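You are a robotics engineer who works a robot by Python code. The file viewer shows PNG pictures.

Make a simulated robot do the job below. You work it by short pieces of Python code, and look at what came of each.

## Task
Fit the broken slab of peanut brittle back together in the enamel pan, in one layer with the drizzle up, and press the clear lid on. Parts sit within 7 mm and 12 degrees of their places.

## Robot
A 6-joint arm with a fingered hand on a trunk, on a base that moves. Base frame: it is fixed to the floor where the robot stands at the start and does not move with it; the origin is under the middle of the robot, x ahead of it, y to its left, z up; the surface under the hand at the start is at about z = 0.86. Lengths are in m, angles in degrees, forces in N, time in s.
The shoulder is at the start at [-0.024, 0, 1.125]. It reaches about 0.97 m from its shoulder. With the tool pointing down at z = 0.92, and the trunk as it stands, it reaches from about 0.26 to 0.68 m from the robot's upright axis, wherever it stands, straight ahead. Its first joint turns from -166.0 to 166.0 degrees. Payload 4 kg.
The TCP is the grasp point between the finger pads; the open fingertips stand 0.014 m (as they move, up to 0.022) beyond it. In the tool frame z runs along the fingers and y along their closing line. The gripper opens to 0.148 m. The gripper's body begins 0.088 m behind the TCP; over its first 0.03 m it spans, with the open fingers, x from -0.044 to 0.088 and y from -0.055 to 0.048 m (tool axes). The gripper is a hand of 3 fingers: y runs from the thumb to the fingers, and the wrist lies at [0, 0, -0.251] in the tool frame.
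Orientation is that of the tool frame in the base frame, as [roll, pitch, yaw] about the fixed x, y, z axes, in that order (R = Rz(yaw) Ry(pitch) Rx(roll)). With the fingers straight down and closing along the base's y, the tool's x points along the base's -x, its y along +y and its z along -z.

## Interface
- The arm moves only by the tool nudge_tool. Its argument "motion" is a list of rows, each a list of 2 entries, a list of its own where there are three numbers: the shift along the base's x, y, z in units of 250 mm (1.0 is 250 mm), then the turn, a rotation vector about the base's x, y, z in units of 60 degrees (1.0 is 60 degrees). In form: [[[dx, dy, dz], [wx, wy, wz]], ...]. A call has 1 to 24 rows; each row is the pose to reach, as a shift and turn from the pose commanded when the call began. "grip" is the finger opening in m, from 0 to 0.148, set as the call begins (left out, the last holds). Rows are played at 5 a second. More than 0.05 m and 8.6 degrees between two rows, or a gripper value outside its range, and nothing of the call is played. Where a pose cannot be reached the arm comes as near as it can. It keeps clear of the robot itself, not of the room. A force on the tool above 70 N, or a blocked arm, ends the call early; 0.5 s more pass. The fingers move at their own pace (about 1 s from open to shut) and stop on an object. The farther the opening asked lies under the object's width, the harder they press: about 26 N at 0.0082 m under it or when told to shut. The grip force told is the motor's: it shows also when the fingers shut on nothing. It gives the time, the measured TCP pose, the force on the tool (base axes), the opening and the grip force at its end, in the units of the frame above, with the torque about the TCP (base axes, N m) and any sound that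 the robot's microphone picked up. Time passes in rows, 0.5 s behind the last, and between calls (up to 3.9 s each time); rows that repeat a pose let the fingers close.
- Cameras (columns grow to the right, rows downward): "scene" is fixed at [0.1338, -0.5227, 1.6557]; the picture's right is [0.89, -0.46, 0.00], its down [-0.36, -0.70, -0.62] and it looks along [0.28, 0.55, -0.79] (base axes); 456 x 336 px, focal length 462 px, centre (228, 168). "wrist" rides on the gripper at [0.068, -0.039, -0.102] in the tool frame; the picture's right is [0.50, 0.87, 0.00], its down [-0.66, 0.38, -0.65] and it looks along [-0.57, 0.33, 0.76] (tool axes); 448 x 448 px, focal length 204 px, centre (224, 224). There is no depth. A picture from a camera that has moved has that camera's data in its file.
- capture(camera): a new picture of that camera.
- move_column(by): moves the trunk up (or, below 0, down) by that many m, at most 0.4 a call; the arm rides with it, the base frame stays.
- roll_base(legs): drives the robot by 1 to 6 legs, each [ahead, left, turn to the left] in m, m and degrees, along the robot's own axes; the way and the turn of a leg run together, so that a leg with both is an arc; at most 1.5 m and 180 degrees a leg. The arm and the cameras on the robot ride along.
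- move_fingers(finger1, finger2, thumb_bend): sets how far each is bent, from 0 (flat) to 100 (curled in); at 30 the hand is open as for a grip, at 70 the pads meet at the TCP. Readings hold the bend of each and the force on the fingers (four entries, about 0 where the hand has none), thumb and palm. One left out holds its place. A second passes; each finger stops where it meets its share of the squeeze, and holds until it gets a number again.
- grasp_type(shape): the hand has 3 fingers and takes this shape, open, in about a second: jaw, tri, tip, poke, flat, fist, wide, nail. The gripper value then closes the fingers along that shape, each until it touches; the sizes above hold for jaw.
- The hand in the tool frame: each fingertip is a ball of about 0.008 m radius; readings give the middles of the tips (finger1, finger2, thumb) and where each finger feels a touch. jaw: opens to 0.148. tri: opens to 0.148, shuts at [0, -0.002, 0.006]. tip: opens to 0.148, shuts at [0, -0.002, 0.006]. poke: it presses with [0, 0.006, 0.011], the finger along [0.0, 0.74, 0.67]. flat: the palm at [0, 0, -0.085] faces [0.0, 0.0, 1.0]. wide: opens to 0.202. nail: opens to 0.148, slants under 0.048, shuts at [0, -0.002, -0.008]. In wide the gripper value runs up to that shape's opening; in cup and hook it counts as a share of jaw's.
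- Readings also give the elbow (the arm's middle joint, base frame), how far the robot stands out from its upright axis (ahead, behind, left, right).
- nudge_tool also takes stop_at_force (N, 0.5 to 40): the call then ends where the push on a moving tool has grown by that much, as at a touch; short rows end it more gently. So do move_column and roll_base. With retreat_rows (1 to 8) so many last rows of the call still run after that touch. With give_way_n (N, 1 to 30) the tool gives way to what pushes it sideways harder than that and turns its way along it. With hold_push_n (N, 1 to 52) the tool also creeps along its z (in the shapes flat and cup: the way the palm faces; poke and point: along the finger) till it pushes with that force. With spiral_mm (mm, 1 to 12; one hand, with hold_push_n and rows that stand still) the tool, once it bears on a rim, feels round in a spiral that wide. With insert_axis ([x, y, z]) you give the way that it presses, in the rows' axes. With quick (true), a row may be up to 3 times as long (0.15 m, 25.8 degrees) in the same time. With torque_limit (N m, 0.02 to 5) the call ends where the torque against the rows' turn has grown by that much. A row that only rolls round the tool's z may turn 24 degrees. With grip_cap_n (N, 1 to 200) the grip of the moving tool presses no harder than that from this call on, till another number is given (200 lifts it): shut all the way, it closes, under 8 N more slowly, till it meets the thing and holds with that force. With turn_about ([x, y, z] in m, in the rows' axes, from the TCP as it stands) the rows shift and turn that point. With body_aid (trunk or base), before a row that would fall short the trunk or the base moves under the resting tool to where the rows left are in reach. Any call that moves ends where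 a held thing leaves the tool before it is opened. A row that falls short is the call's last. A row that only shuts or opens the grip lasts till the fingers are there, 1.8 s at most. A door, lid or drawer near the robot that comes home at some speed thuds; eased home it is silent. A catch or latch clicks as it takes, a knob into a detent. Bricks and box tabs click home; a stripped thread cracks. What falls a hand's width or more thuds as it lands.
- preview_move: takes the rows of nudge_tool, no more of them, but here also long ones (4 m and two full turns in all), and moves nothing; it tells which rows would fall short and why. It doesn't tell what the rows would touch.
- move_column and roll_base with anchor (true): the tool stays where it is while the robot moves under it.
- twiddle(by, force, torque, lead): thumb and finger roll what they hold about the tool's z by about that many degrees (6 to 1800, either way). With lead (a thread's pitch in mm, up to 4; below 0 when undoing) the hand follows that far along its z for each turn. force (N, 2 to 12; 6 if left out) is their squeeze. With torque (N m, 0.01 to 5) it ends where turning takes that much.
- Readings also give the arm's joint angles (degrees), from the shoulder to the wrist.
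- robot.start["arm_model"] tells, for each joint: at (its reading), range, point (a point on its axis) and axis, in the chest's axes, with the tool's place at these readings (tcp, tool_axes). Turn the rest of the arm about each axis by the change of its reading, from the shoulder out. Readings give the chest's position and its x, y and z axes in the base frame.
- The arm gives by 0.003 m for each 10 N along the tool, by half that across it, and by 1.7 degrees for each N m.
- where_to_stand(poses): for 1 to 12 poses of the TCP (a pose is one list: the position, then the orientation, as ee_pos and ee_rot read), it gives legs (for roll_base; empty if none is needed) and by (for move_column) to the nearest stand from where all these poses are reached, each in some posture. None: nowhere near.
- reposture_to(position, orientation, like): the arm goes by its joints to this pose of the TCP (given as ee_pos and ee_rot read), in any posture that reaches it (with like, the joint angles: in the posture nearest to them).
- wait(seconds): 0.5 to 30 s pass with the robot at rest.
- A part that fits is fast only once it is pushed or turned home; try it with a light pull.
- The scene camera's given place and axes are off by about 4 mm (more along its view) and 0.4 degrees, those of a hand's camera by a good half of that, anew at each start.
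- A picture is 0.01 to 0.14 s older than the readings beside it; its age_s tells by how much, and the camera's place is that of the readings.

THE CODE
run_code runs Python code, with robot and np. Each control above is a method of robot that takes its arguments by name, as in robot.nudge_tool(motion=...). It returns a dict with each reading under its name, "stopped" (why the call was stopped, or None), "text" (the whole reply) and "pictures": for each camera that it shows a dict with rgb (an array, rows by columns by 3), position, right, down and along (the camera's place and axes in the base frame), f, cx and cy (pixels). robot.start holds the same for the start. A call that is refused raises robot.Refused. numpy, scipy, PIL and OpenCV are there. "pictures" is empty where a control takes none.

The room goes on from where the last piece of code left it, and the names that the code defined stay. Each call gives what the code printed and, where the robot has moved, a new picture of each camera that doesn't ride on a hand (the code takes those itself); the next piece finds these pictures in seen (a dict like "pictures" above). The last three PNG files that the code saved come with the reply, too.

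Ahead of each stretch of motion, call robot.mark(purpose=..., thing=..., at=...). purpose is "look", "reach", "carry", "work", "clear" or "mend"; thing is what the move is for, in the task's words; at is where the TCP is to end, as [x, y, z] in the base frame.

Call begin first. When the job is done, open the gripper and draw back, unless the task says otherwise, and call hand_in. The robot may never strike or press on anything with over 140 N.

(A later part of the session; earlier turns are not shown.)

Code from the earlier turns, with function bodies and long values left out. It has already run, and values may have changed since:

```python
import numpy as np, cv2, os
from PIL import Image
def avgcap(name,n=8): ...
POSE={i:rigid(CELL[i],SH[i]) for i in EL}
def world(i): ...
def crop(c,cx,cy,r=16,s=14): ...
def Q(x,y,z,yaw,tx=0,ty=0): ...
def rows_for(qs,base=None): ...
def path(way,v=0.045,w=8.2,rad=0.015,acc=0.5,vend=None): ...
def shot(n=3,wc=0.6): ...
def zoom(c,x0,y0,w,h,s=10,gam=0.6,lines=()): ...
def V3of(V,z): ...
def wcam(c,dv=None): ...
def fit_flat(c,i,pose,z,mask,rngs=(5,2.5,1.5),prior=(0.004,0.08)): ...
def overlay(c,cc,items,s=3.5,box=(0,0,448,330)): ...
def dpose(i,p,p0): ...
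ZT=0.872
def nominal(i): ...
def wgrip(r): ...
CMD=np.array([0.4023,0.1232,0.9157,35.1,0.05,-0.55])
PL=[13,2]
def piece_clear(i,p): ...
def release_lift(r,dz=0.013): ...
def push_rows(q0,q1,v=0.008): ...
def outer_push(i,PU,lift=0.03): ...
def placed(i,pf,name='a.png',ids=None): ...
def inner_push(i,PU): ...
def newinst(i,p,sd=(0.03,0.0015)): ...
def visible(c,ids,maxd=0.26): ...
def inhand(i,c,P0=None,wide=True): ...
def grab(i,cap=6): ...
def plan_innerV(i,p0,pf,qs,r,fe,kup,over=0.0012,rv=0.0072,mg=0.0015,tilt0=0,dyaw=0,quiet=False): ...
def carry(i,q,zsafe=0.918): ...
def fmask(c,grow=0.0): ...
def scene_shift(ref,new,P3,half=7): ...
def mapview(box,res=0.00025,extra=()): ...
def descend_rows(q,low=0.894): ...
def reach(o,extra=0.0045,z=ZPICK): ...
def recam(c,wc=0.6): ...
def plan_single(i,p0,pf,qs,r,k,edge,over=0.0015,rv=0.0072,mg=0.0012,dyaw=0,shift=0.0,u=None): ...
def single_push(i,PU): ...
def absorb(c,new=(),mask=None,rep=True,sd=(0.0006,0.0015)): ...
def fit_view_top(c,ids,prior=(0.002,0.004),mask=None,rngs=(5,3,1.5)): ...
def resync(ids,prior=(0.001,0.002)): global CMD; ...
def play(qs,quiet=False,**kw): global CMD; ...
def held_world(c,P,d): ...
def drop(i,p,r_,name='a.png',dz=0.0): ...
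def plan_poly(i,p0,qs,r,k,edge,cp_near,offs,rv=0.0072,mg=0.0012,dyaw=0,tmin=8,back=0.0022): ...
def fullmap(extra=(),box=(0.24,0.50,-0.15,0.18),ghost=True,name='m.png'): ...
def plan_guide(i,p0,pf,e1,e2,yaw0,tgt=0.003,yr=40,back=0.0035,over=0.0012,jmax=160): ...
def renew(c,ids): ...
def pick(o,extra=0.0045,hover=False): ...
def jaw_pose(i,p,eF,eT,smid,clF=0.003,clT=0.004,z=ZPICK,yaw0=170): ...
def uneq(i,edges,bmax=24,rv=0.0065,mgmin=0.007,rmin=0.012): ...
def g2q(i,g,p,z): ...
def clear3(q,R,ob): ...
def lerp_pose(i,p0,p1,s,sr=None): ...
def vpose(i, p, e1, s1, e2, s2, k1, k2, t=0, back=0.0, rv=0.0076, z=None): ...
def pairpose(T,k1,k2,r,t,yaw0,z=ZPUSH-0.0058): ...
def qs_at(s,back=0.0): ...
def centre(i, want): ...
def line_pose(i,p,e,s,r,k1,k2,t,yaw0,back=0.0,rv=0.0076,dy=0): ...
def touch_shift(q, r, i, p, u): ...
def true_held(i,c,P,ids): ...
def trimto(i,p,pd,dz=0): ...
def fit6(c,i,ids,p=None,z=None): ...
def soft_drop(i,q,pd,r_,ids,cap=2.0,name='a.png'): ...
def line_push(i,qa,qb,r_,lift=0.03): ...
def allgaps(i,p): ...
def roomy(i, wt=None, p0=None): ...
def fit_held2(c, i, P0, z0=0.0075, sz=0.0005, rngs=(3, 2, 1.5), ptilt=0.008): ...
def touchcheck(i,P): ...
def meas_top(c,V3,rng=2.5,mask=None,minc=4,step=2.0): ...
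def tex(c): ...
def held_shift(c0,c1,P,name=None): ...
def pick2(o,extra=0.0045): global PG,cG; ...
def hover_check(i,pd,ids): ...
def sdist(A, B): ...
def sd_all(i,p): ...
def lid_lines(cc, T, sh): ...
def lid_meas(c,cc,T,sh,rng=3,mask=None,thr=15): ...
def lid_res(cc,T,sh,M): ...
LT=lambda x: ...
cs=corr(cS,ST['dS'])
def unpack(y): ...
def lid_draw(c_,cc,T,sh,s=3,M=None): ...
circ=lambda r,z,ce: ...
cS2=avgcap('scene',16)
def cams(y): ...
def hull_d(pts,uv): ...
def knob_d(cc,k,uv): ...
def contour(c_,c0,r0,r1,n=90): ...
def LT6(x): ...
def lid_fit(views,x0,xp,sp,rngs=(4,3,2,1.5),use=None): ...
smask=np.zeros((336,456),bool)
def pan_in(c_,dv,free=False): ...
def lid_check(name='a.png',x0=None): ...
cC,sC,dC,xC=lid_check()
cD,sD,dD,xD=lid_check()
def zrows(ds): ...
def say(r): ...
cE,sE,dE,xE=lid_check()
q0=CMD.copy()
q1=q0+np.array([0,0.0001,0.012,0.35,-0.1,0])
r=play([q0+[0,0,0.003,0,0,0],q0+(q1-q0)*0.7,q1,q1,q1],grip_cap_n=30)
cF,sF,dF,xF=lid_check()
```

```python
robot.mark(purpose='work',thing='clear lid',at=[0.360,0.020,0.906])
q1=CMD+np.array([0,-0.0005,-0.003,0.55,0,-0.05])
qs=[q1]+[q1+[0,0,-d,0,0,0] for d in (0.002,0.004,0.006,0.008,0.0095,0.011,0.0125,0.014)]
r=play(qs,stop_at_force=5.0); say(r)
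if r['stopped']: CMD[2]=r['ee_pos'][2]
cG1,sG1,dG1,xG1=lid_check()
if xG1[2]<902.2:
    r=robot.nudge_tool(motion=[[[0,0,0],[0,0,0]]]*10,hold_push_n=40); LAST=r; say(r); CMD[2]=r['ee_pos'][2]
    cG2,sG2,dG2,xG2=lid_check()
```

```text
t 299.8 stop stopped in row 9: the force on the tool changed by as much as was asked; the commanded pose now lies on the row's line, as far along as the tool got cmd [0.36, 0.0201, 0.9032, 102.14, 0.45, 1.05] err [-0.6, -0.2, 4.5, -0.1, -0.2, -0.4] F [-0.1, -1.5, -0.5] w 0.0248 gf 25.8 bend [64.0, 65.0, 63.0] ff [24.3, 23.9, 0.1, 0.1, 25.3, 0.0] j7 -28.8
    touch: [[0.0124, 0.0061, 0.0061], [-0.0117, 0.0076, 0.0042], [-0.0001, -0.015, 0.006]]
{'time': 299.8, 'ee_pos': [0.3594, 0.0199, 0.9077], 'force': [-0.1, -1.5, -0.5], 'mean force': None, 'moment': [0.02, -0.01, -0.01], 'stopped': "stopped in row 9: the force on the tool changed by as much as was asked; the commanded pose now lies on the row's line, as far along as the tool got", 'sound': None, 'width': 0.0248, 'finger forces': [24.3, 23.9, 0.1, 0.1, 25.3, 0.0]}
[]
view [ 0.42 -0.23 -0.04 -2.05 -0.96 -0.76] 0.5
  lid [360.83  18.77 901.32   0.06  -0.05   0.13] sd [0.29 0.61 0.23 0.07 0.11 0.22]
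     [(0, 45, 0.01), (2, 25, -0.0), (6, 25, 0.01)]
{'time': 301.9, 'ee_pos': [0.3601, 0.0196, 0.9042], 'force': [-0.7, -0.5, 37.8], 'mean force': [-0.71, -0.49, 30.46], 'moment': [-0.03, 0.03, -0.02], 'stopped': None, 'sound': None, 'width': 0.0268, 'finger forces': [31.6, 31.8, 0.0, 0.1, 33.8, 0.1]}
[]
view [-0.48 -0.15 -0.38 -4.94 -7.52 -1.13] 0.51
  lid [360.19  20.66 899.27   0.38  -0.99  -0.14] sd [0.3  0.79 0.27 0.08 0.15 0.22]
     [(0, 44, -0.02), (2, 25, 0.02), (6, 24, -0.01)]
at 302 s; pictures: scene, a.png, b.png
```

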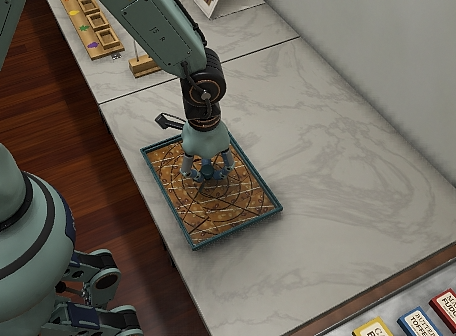

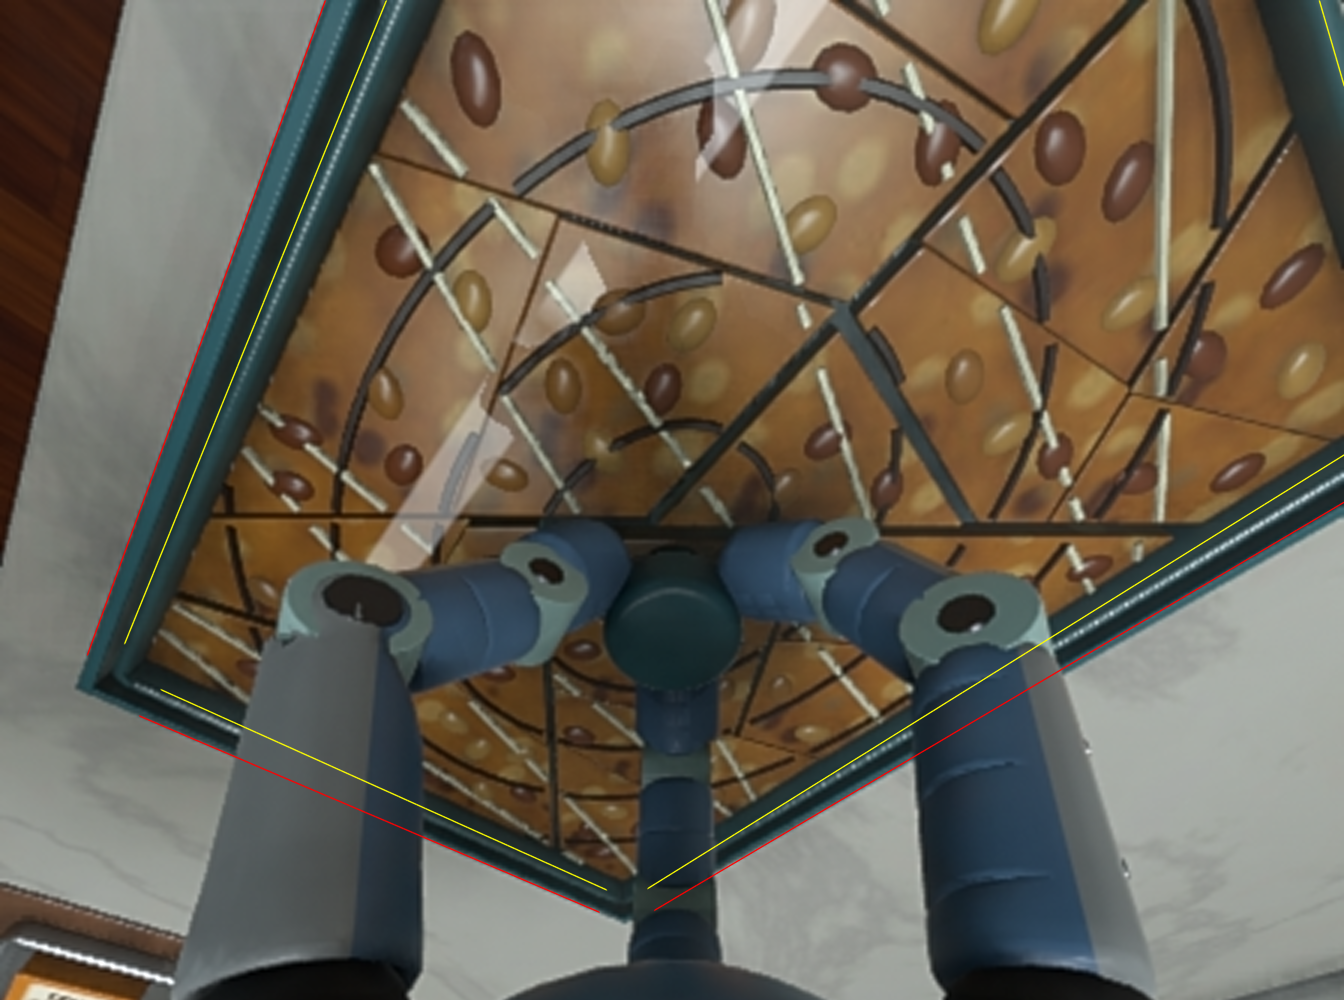

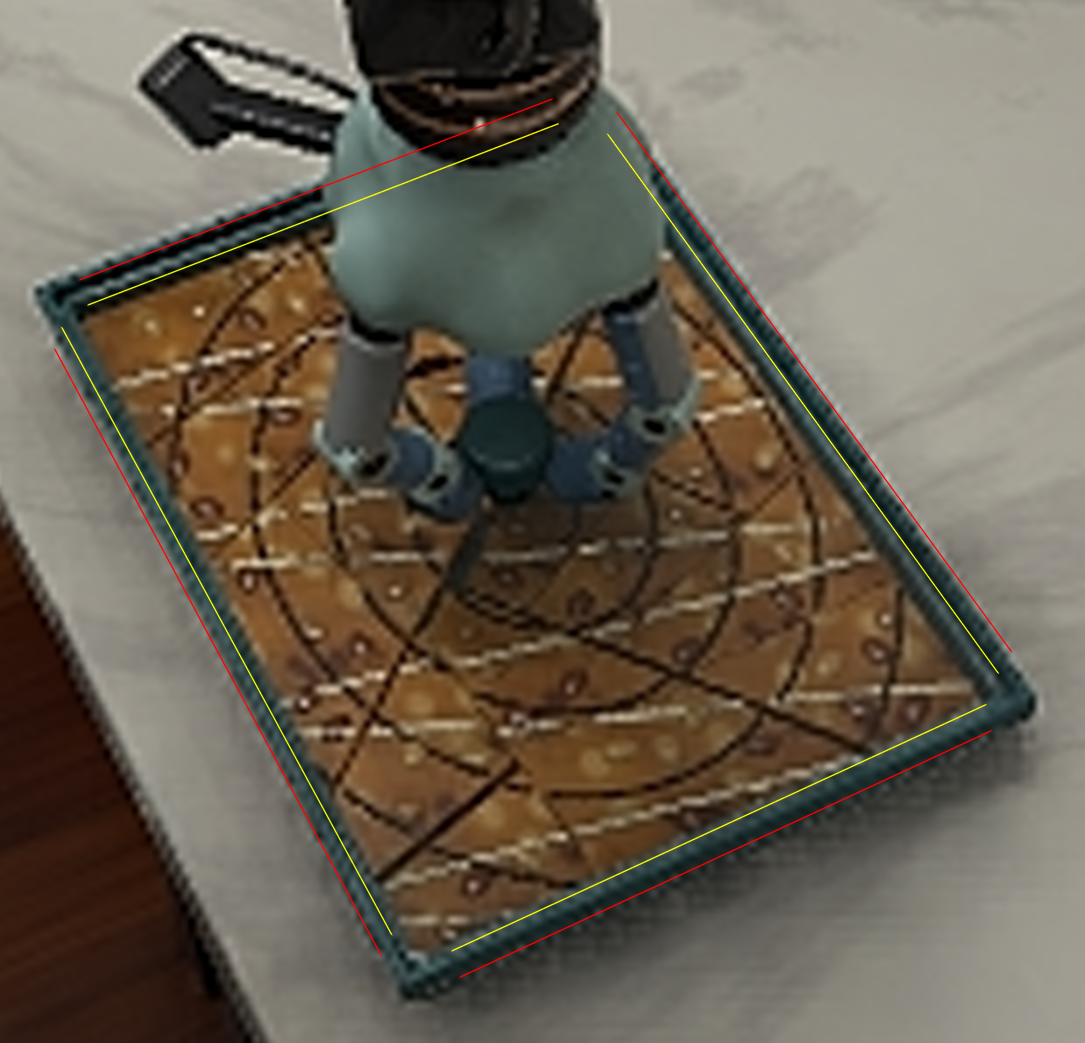

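```python
def both(c_,s_,d,x0):
    cc=wcam(c_,d)
    return lid_fit([(c_,cc,fmask(c_,0.002)),(s_,cs,smask)],x0,x0,np.array([3,3,4,3,2,2]),use=[[0,2,6],[2,4]],rngs=(3,2,1.5))
for nm,a in (('touch1',(cC,sC,dC,xC)),('20N',(cD,sD,dD,xD)),('pull',(cE,sE,dE,xE)),('touch2',(cG1,sG1,dG1,xG1)),('40N',(cG2,sG2,dG2,xG1))):
    print(nm); both(*a)
def knob_fit(c_,d):
    cc=wcam(c_,d); return cc['pos']
print(wcam(cG1,dG1)['pos'],wcam(cG2,dG2)['pos'])
P3=[np.array([0.36+sx*0.098,0.019+sy*0.138,0.882]) for sx,sy in((-1,1),(-1,-1),(1,-1))]
print(scene_shift(sG1,sG2,P3,half=5))
pts=[(141,149),(193,248),(281,208),(207,173)]
Image.fromarray(np.vstack([np.hstack([crop(s_,*p,r=11,s=15) for p in pts]) for s_ in (sG1,sG2)])).save('a.png')
Image.fromarray(np.hstack([zoom(c_,15,170,70,70,9,0.5) for c_ in (cG1,cG2)])).save('b.png')
Image.fromarray(np.hstack([zoom(c_,375,130,73,90,9,0.5) for c_ in (cG1,cG2)])).save('c.png')
```

```text
touch1
  lid [360.26  18.98 901.01  -0.33  -0.    -0.1 ] sd [0.51 0.64 0.33 0.06 0.11 0.41]
     [(0, 45, -0.04), (2, 26, 0.02), (6, 24, 0.12)]
     [(2, 53, -0.25), (4, 31, 0.27)]
20N
  lid [360.03  19.15 900.71  -0.33  -0.06  -0.28] sd [0.54 0.67 0.36 0.06 0.11 0.43]
     [(0, 45, -0.06), (2, 26, -0.0), (6, 24, 0.14)]
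     [(2, 53, -0.23), (4, 31, 0.35)]
pull
  lid [360.16  18.89 901.28  -0.35   0.14  -0.4 ] sd [0.48 0.65 0.31 0.07 0.11 0.39]
     [(0, 45, -0.02), (2, 25, 0.02), (6, 24, 0.09)]
     [(2, 52, -0.17), (4, 31, 0.39)]
touch2
  lid [360.6   18.81 901.15   0.04  -0.02  -0.02] sd [0.5  0.64 0.33 0.07 0.11 0.4 ]
     [(0, 45, -0.05), (2, 25, 0.04), (6, 24, 0.11)]
     [(2, 53, -0.26), (4, 31, 0.26)]
40N
  lid [360.39  18.77 899.95   0.03  -0.09  -0.18] sd [0.52 0.65 0.35 0.07 0.11 0.41]
     [(0, 45, -0.07), (2, 26, 0.03), (6, 24, 0.13)]
     [(2, 53, -0.28), (4, 31, 0.32)]
[0.30858384 0.07763412 1.0138776 ] [0.30746282 0.07775025 1.00981422]
[([0.05, -0.79], 3.7), ([0.13, -0.78], 3.8), ([-0.25, -0.81], 3.4)]
at 302 s; pictures: a.png, b.png, c.png
```

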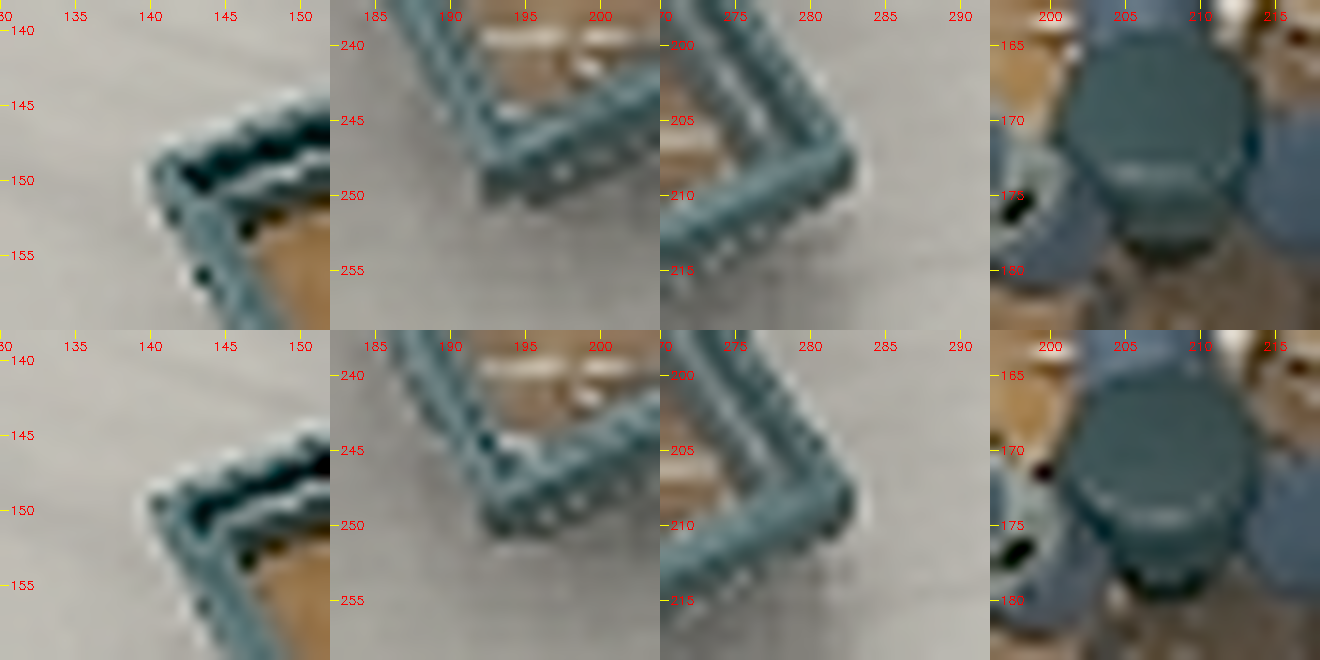

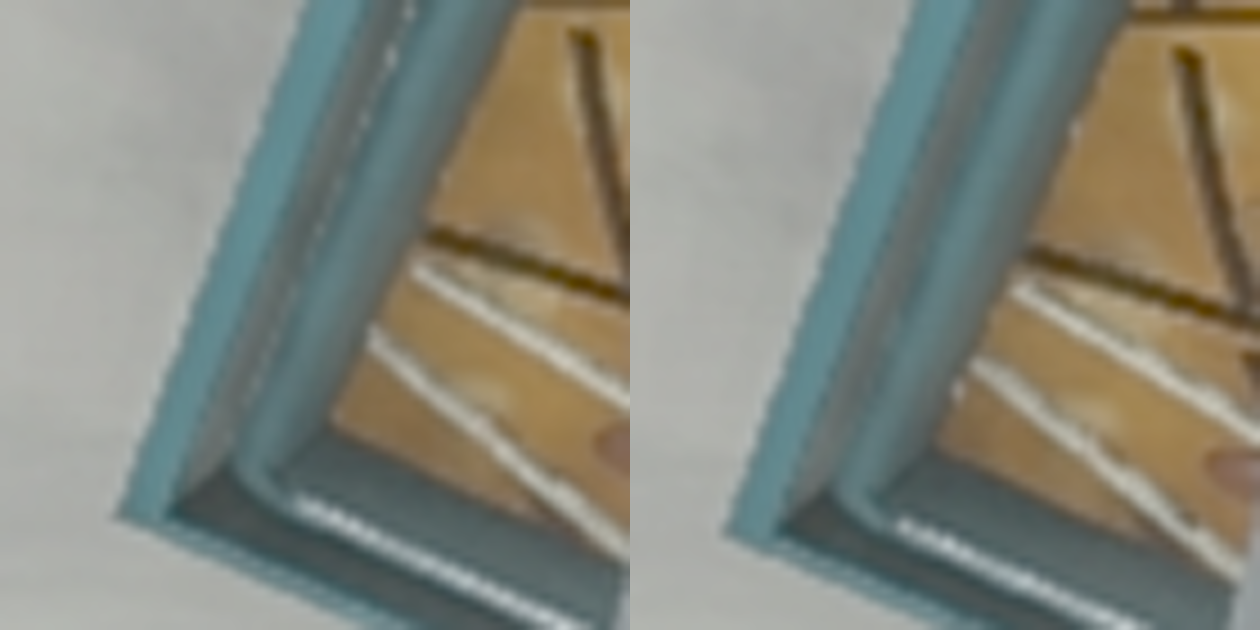

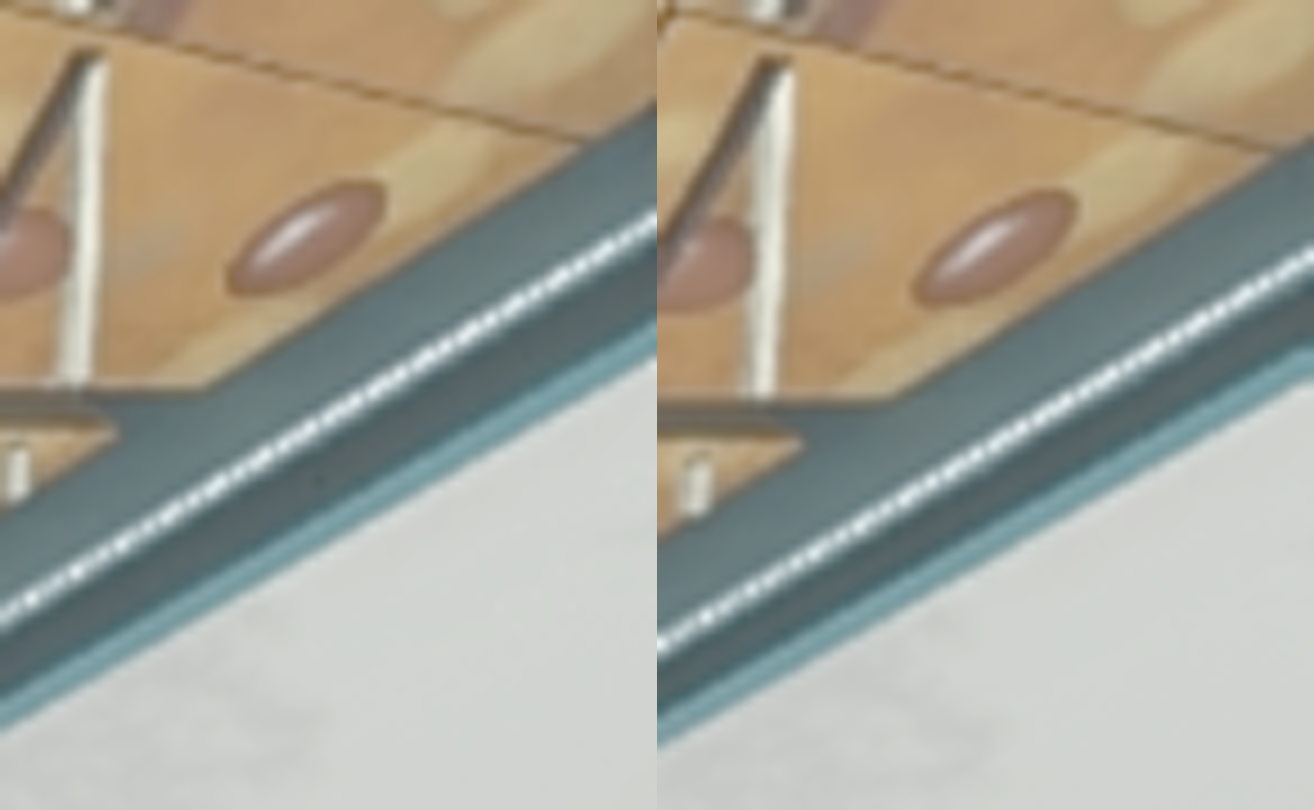

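```python
r=robot.nudge_tool(motion=zrows([4,8,11.5,13,13,13,13])); LAST=r; say(r)
fz=r['mean force'][2]; d=float(np.clip((fz+5.3)/2.4,0,5)); print('pull step',d)
r=robot.nudge_tool(motion=zrows([d/2,d,d,d,d,d])); LAST=r; say(r); CMD[2]=r['ee_pos'][2]
cP2=shot(6); sP2=avgcap('scene',16)
dP2,sd,med=fit_view_top(cP2,[0,2,7,10,11,13,15,18,1,3,4],(0.0012,0.002),mask=fmask(cP2,0.001),rngs=(3,2,1.5))
xP2=both(cP2,sP2,dP2,xG1); print(scene_shift(sG2,sP2,P3,half=5),scene_shift(sG1,sP2,P3,half=5))
```

```text
{'time': 303.4, 'ee_pos': [0.3594, 0.0194, 0.906], 'force': [0.6, -1.2, 5.0], 'mean force': [1.02, -0.34, 4.67], 'moment': [0.0, -0.05, 0.02], 'stopped': None, 'sound': None, 'width': 0.0263, 'finger forces': [26.1, 26.9, 0.1, 0.0, 26.8, 0.0]}
[]
pull step 4.154166666666667
{'time': 304.7, 'ee_pos': [0.3589, 0.0194, 0.9063], 'force': [2.6, -2.1, -6.5], 'mean force': [2.1, -1.3, -5.92], 'moment': [-0.01, -0.06, 0.0], 'stopped': None, 'sound': None, 'width': 0.0262, 'finger forces': [23.4, 24.8, 0.0, 0.0, 23.5, 0.1]}
[]
  lid [360.06  18.95 899.69   0.06  -0.06  -0.4 ] sd [0.51 0.68 0.34 0.07 0.11 0.41]
     [(0, 45, -0.06), (2, 25, -0.02), (6, 23, 0.19)]
     [(2, 53, -0.2), (4, 32, 0.43)]
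[([0.06, 0.03], 1.2), ([0.05, 0.03], 1.0), ([0.09, -0.01], 1.8)] [([0.08, -0.81], 3.8), ([0.16, -0.8], 3.7), ([-0.27, -0.93], 2.7)]
at 305 s; pictures: scene
```

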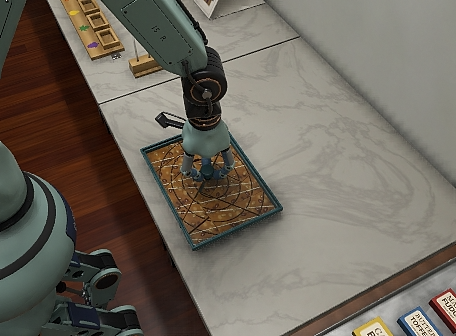

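```python
robot.mark(purpose='clear',thing='clear lid',at=[0.36,0.02,1.05])
q0=CMD.copy(); qd=q0+[0,0,-0.002,0,0,0]
r=play([qd,qd],grip=wgrip(0.033)); say(r)
end=Q(0.36,0.02,1.05,CMD[3]); a1=CMD+[0,0,0.008,0,0,0]
save=CMD.copy(); CMD[:]=a1; rows=[a1]+path([end],acc=0.4); CMD[:]=save
pv=robot.preview_move(motion=rows_for(rows)); print(pv['text'][:150])
if pv['text'].startswith('every row') and max(r['finger forces'])<1:
    r=play(rows,grip=0.09); say(r)
    cZ=shot(6); sZ=avgcap('scene',24)
    print(scene_shift(sP2,sZ,P3,half=5))
    Image.fromarray(zoom(sZ,135,110,155,147,7,0.8)).save('a.png')
    Image.fromarray(cv2.resize((255*(cZ['rgb']/255.)**0.8).astype(np.uint8),None,fx=3,fy=3,interpolation=cv2.INTER_CUBIC)[:1000]).save('b.png')
```

```text
t 305.6 stop None cmd [0.36, 0.0201, 0.9043, 102.14, 0.45, 1.05] err [-0.6, 0.2, 1.3, -0.1, -0.2, -0.2] F [0.2, 0.2, -0.3] w 0.049 gf 0.1 bend [57.0, 58.0, 56.0] ff [0.1, 0.0, 0.0, 0.1, 0.0, 0.0] j7 -28.8
{'time': 305.6, 'ee_pos': [0.3594, 0.0203, 0.9056], 'force': [0.2, 0.2, -0.3], 'mean force': None, 'moment': [-0.01, 0.03, -0.03], 'stopped': None, 'sound': None, 'width': 0.049, 'finger forces': [0.1, 0.0, 0.0, 0.1, 0.0, 0.0]}
[]
every row is in reach
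fingertips at the last pose, as now bent (base frame): [[0.369, 0.049, 1.045], [0.381, -0.004, 1.046], [0.328, 0.013, 1.046]]
t 307.2 stop None cmd [0.36, 0.02, 1.05, 102.14, 0.0, 0.0] err [-1.5, -0.5, 1.9, -0.1, 0.0, -0.2] F [-0.3, 0.0, -0.1] w 0.0888 gf 0.1 bend [46.0, 46.0, 45.0] ff [0.0, 0.0, 0.1, 0.0, 0.0, 0.0] j7 -27.6
{'time': 307.2, 'ee_pos': [0.3585, 0.0195, 1.0519], 'force': [-0.3, 0.0, -0.1], 'mean force': None, 'moment': [-0.01, 0.01, 0.01], 'stopped': None, 'sound': None, 'width': 0.0888, 'finger forces': [0.0, 0.0, 0.1, 0.0, 0.0, 0.0]}
[]
[([0.09, 0.06], 1.4), ([0.16, -0.03], 3.9), ([0.15, 0.01], 4.0)]
at 307 s; pictures: scene, a.png, b.png
```

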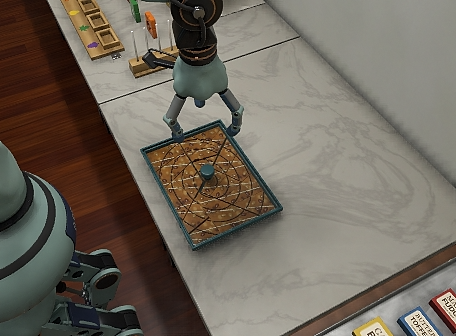

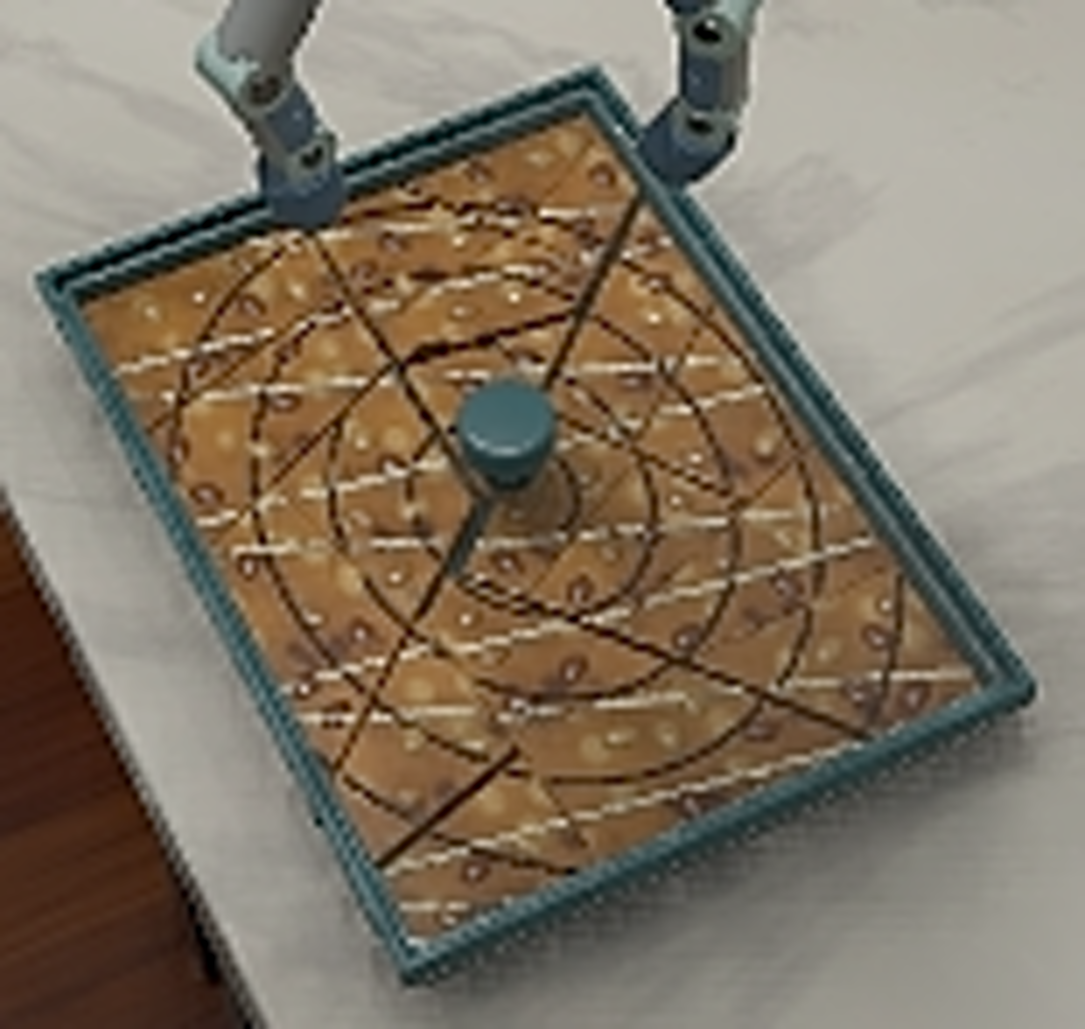

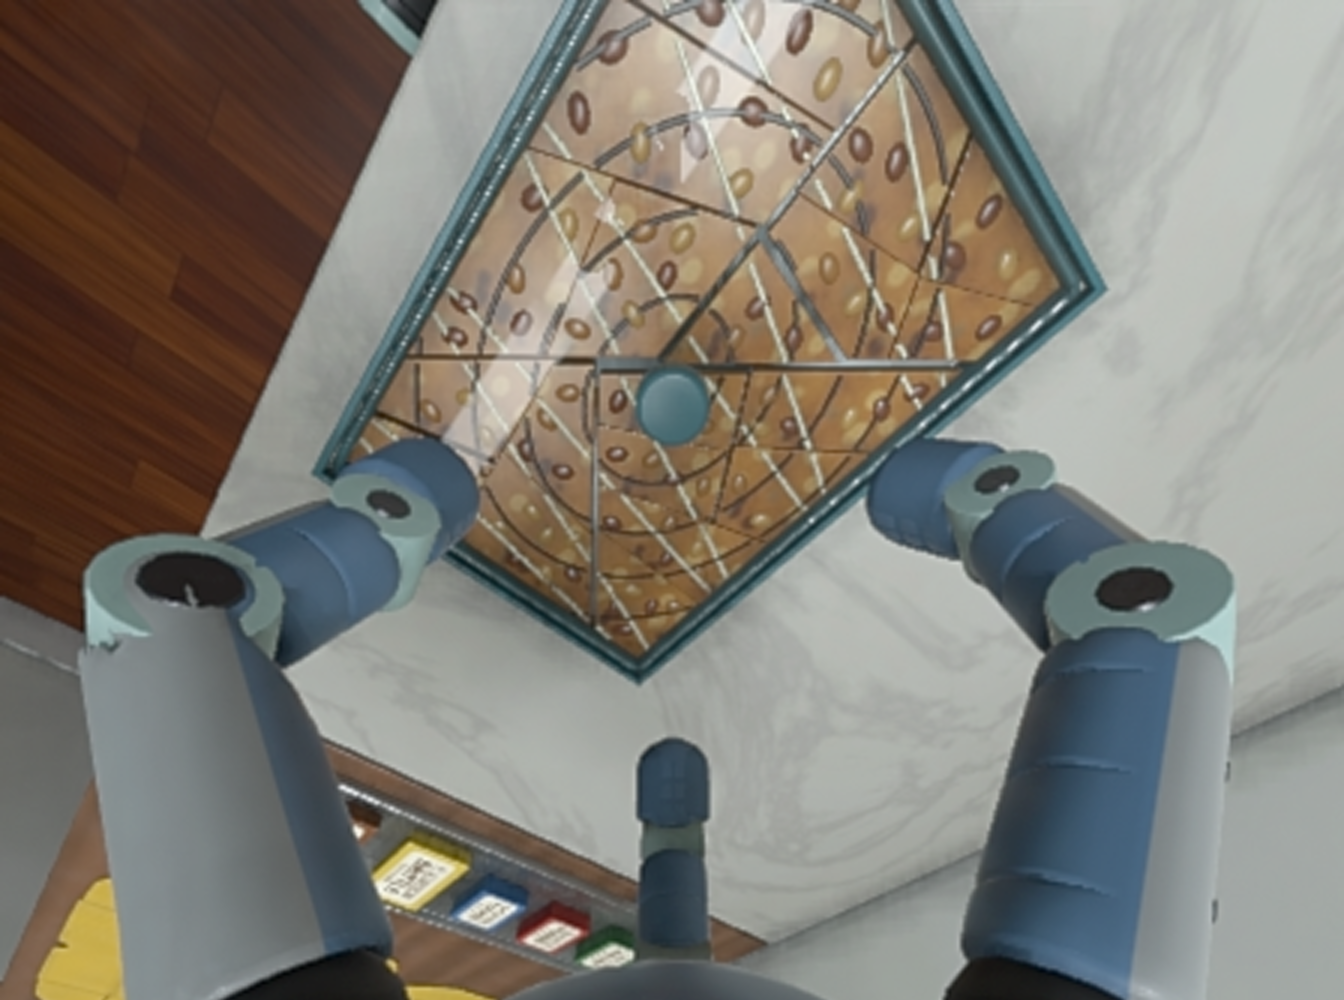

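```python
m=fmask(cZ,0.001); ids_all=[j for j in PL]
dZ,sd,med=fit_view_top(cZ,ids_all,(0.002,0.004),mask=m,rngs=(3,2,1.5)); cc=wcam(cZ,dZ); print((dZ*1e3).round(1),med,len(PL))
for i in sorted(PL):
    try:
        p,f=fit_flat(cc,i,POSE[i],ZT,m,rngs=(2,1.5),prior=(0.001,0.02)); print(i,'recorded',dpose(i,POSE[i],nominal(i)),'now',dpose(i,p,nominal(i)),f['n'])
    except Exception as e: print(i,'recorded',dpose(i,POSE[i],nominal(i)),'not in view')
Image.fromarray(overlay(cZ,cc,[(V3of(world(j),ZT),(0,255,0),None) for j in PL],4,(95,0,380,235))).save('a.png')
Pin=[np.array([x,y_,ZT]) for x,y_ in ((0.30,-0.07),(0.42,-0.07),(0.30,0.11),(0.41,0.10),(0.36,-0.04))]
print(scene_shift(cS2,sZ,Pin,half=6))
```

```text
[-0.4 -0.7  0.7  1.8 -0.5 -0.3] 0.65 19
0 recorded [ 0.64 -2.41  0.34] now [ 0.84 -2.25  0.63] 76
1 recorded [-0.82  1.13  0.07] now [-0.92  1.17  0.08] 89
2 recorded [-0.75  0.6   0.23] now [-0.7   0.7   0.11] 116
3 recorded [ 0.98 -1.9   0.07] now [ 1.22 -1.63  0.22] 53
4 recorded [ 0.61 -0.6   0.94] now [ 0.49 -0.95  0.38] 75
5 recorded [-1.31 -1.37 -0.3 ] now [-1.23 -2.03 -1.04] 40
6 recorded [ 0.48 -1.11  0.23] now [ 0.67 -0.59 -0.1 ] 45
7 recorded [-1.31  0.63  0.24] now [-1.42  0.44  0.24] 88
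8 recorded [ 0.79 -1.61  0.46] now [ 0.84 -2.07  0.3 ] 38
9 recorded [-1.68 -0.55 -0.08] now [-2.16 -0.68  0.28] 50
10 recorded [1.   1.4  0.33] now [0.88 1.38 0.52] 55
11 recorded [-0.23  0.34  0.29] now [-0.14  0.33  0.03] 77
12 recorded [ 0.95 -3.19  0.37] now [ 0.88 -3.4  -0.36] 37
13 recorded [-0.86  0.39 -0.03] now [-0.05  0.76 -0.07] 56
14 recorded [-0.93 -0.58 -0.03] now [-0.54 -0.21  0.16] 10
15 recorded [0.78 1.32 0.05] now [ 0.76  1.5  -0.24] 48
16 recorded [-0.88  1.18 -0.28] now [-0.78  0.77  0.03] 51
17 recorded [ 1.33 -3.87  0.54] now [ 1.27 -3.92  0.86] 34
18 recorded [ 0.19  0.51 -0.07] now [0.26 0.52 0.09] 61
[([0.12, 0.05], 7.2), ([0.09, 0.05], 9.1), ([0.04, 0.03], 7.4), ([0.02, 0.07], 7.2), ([0.18, 0.05], 9.1)]
at 307 s; pictures: a.png
```

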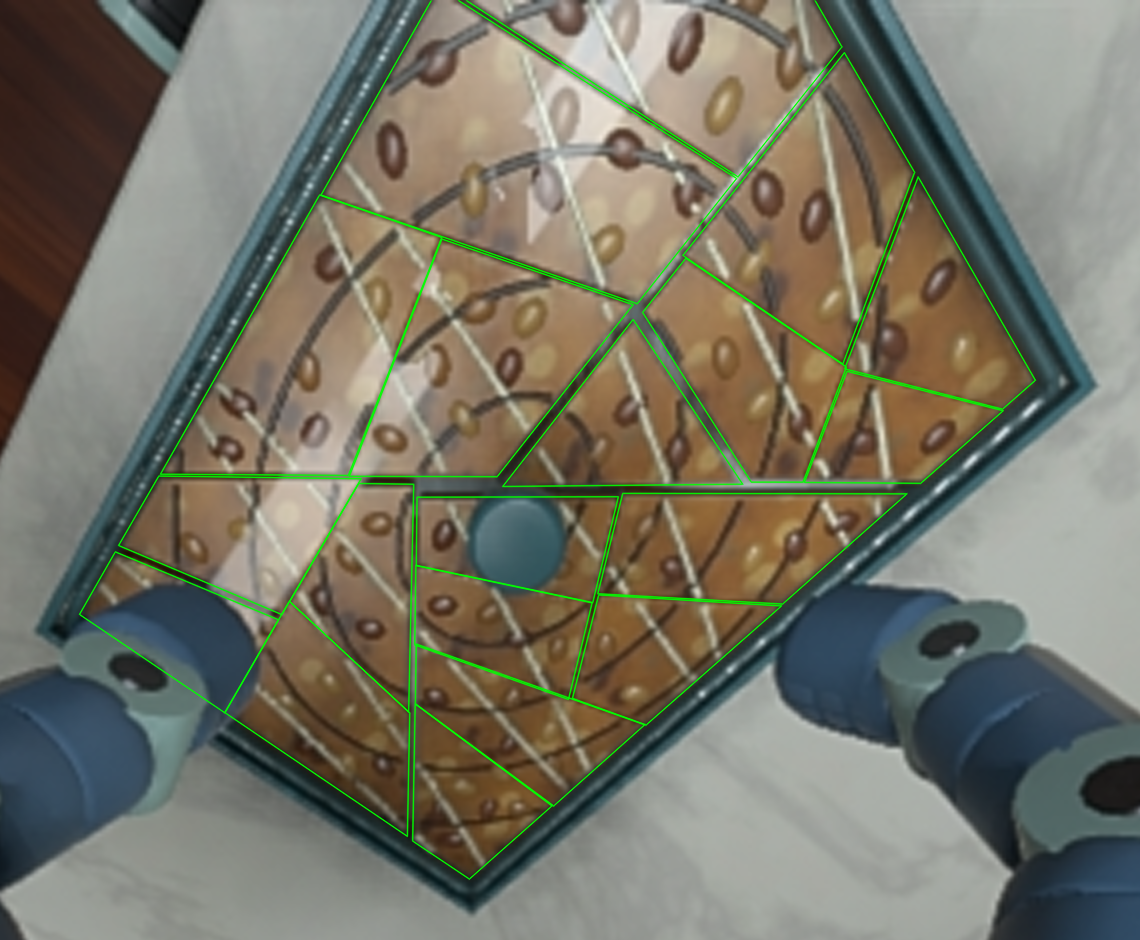

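Request:
hand_in()

```text
Handed in.
```

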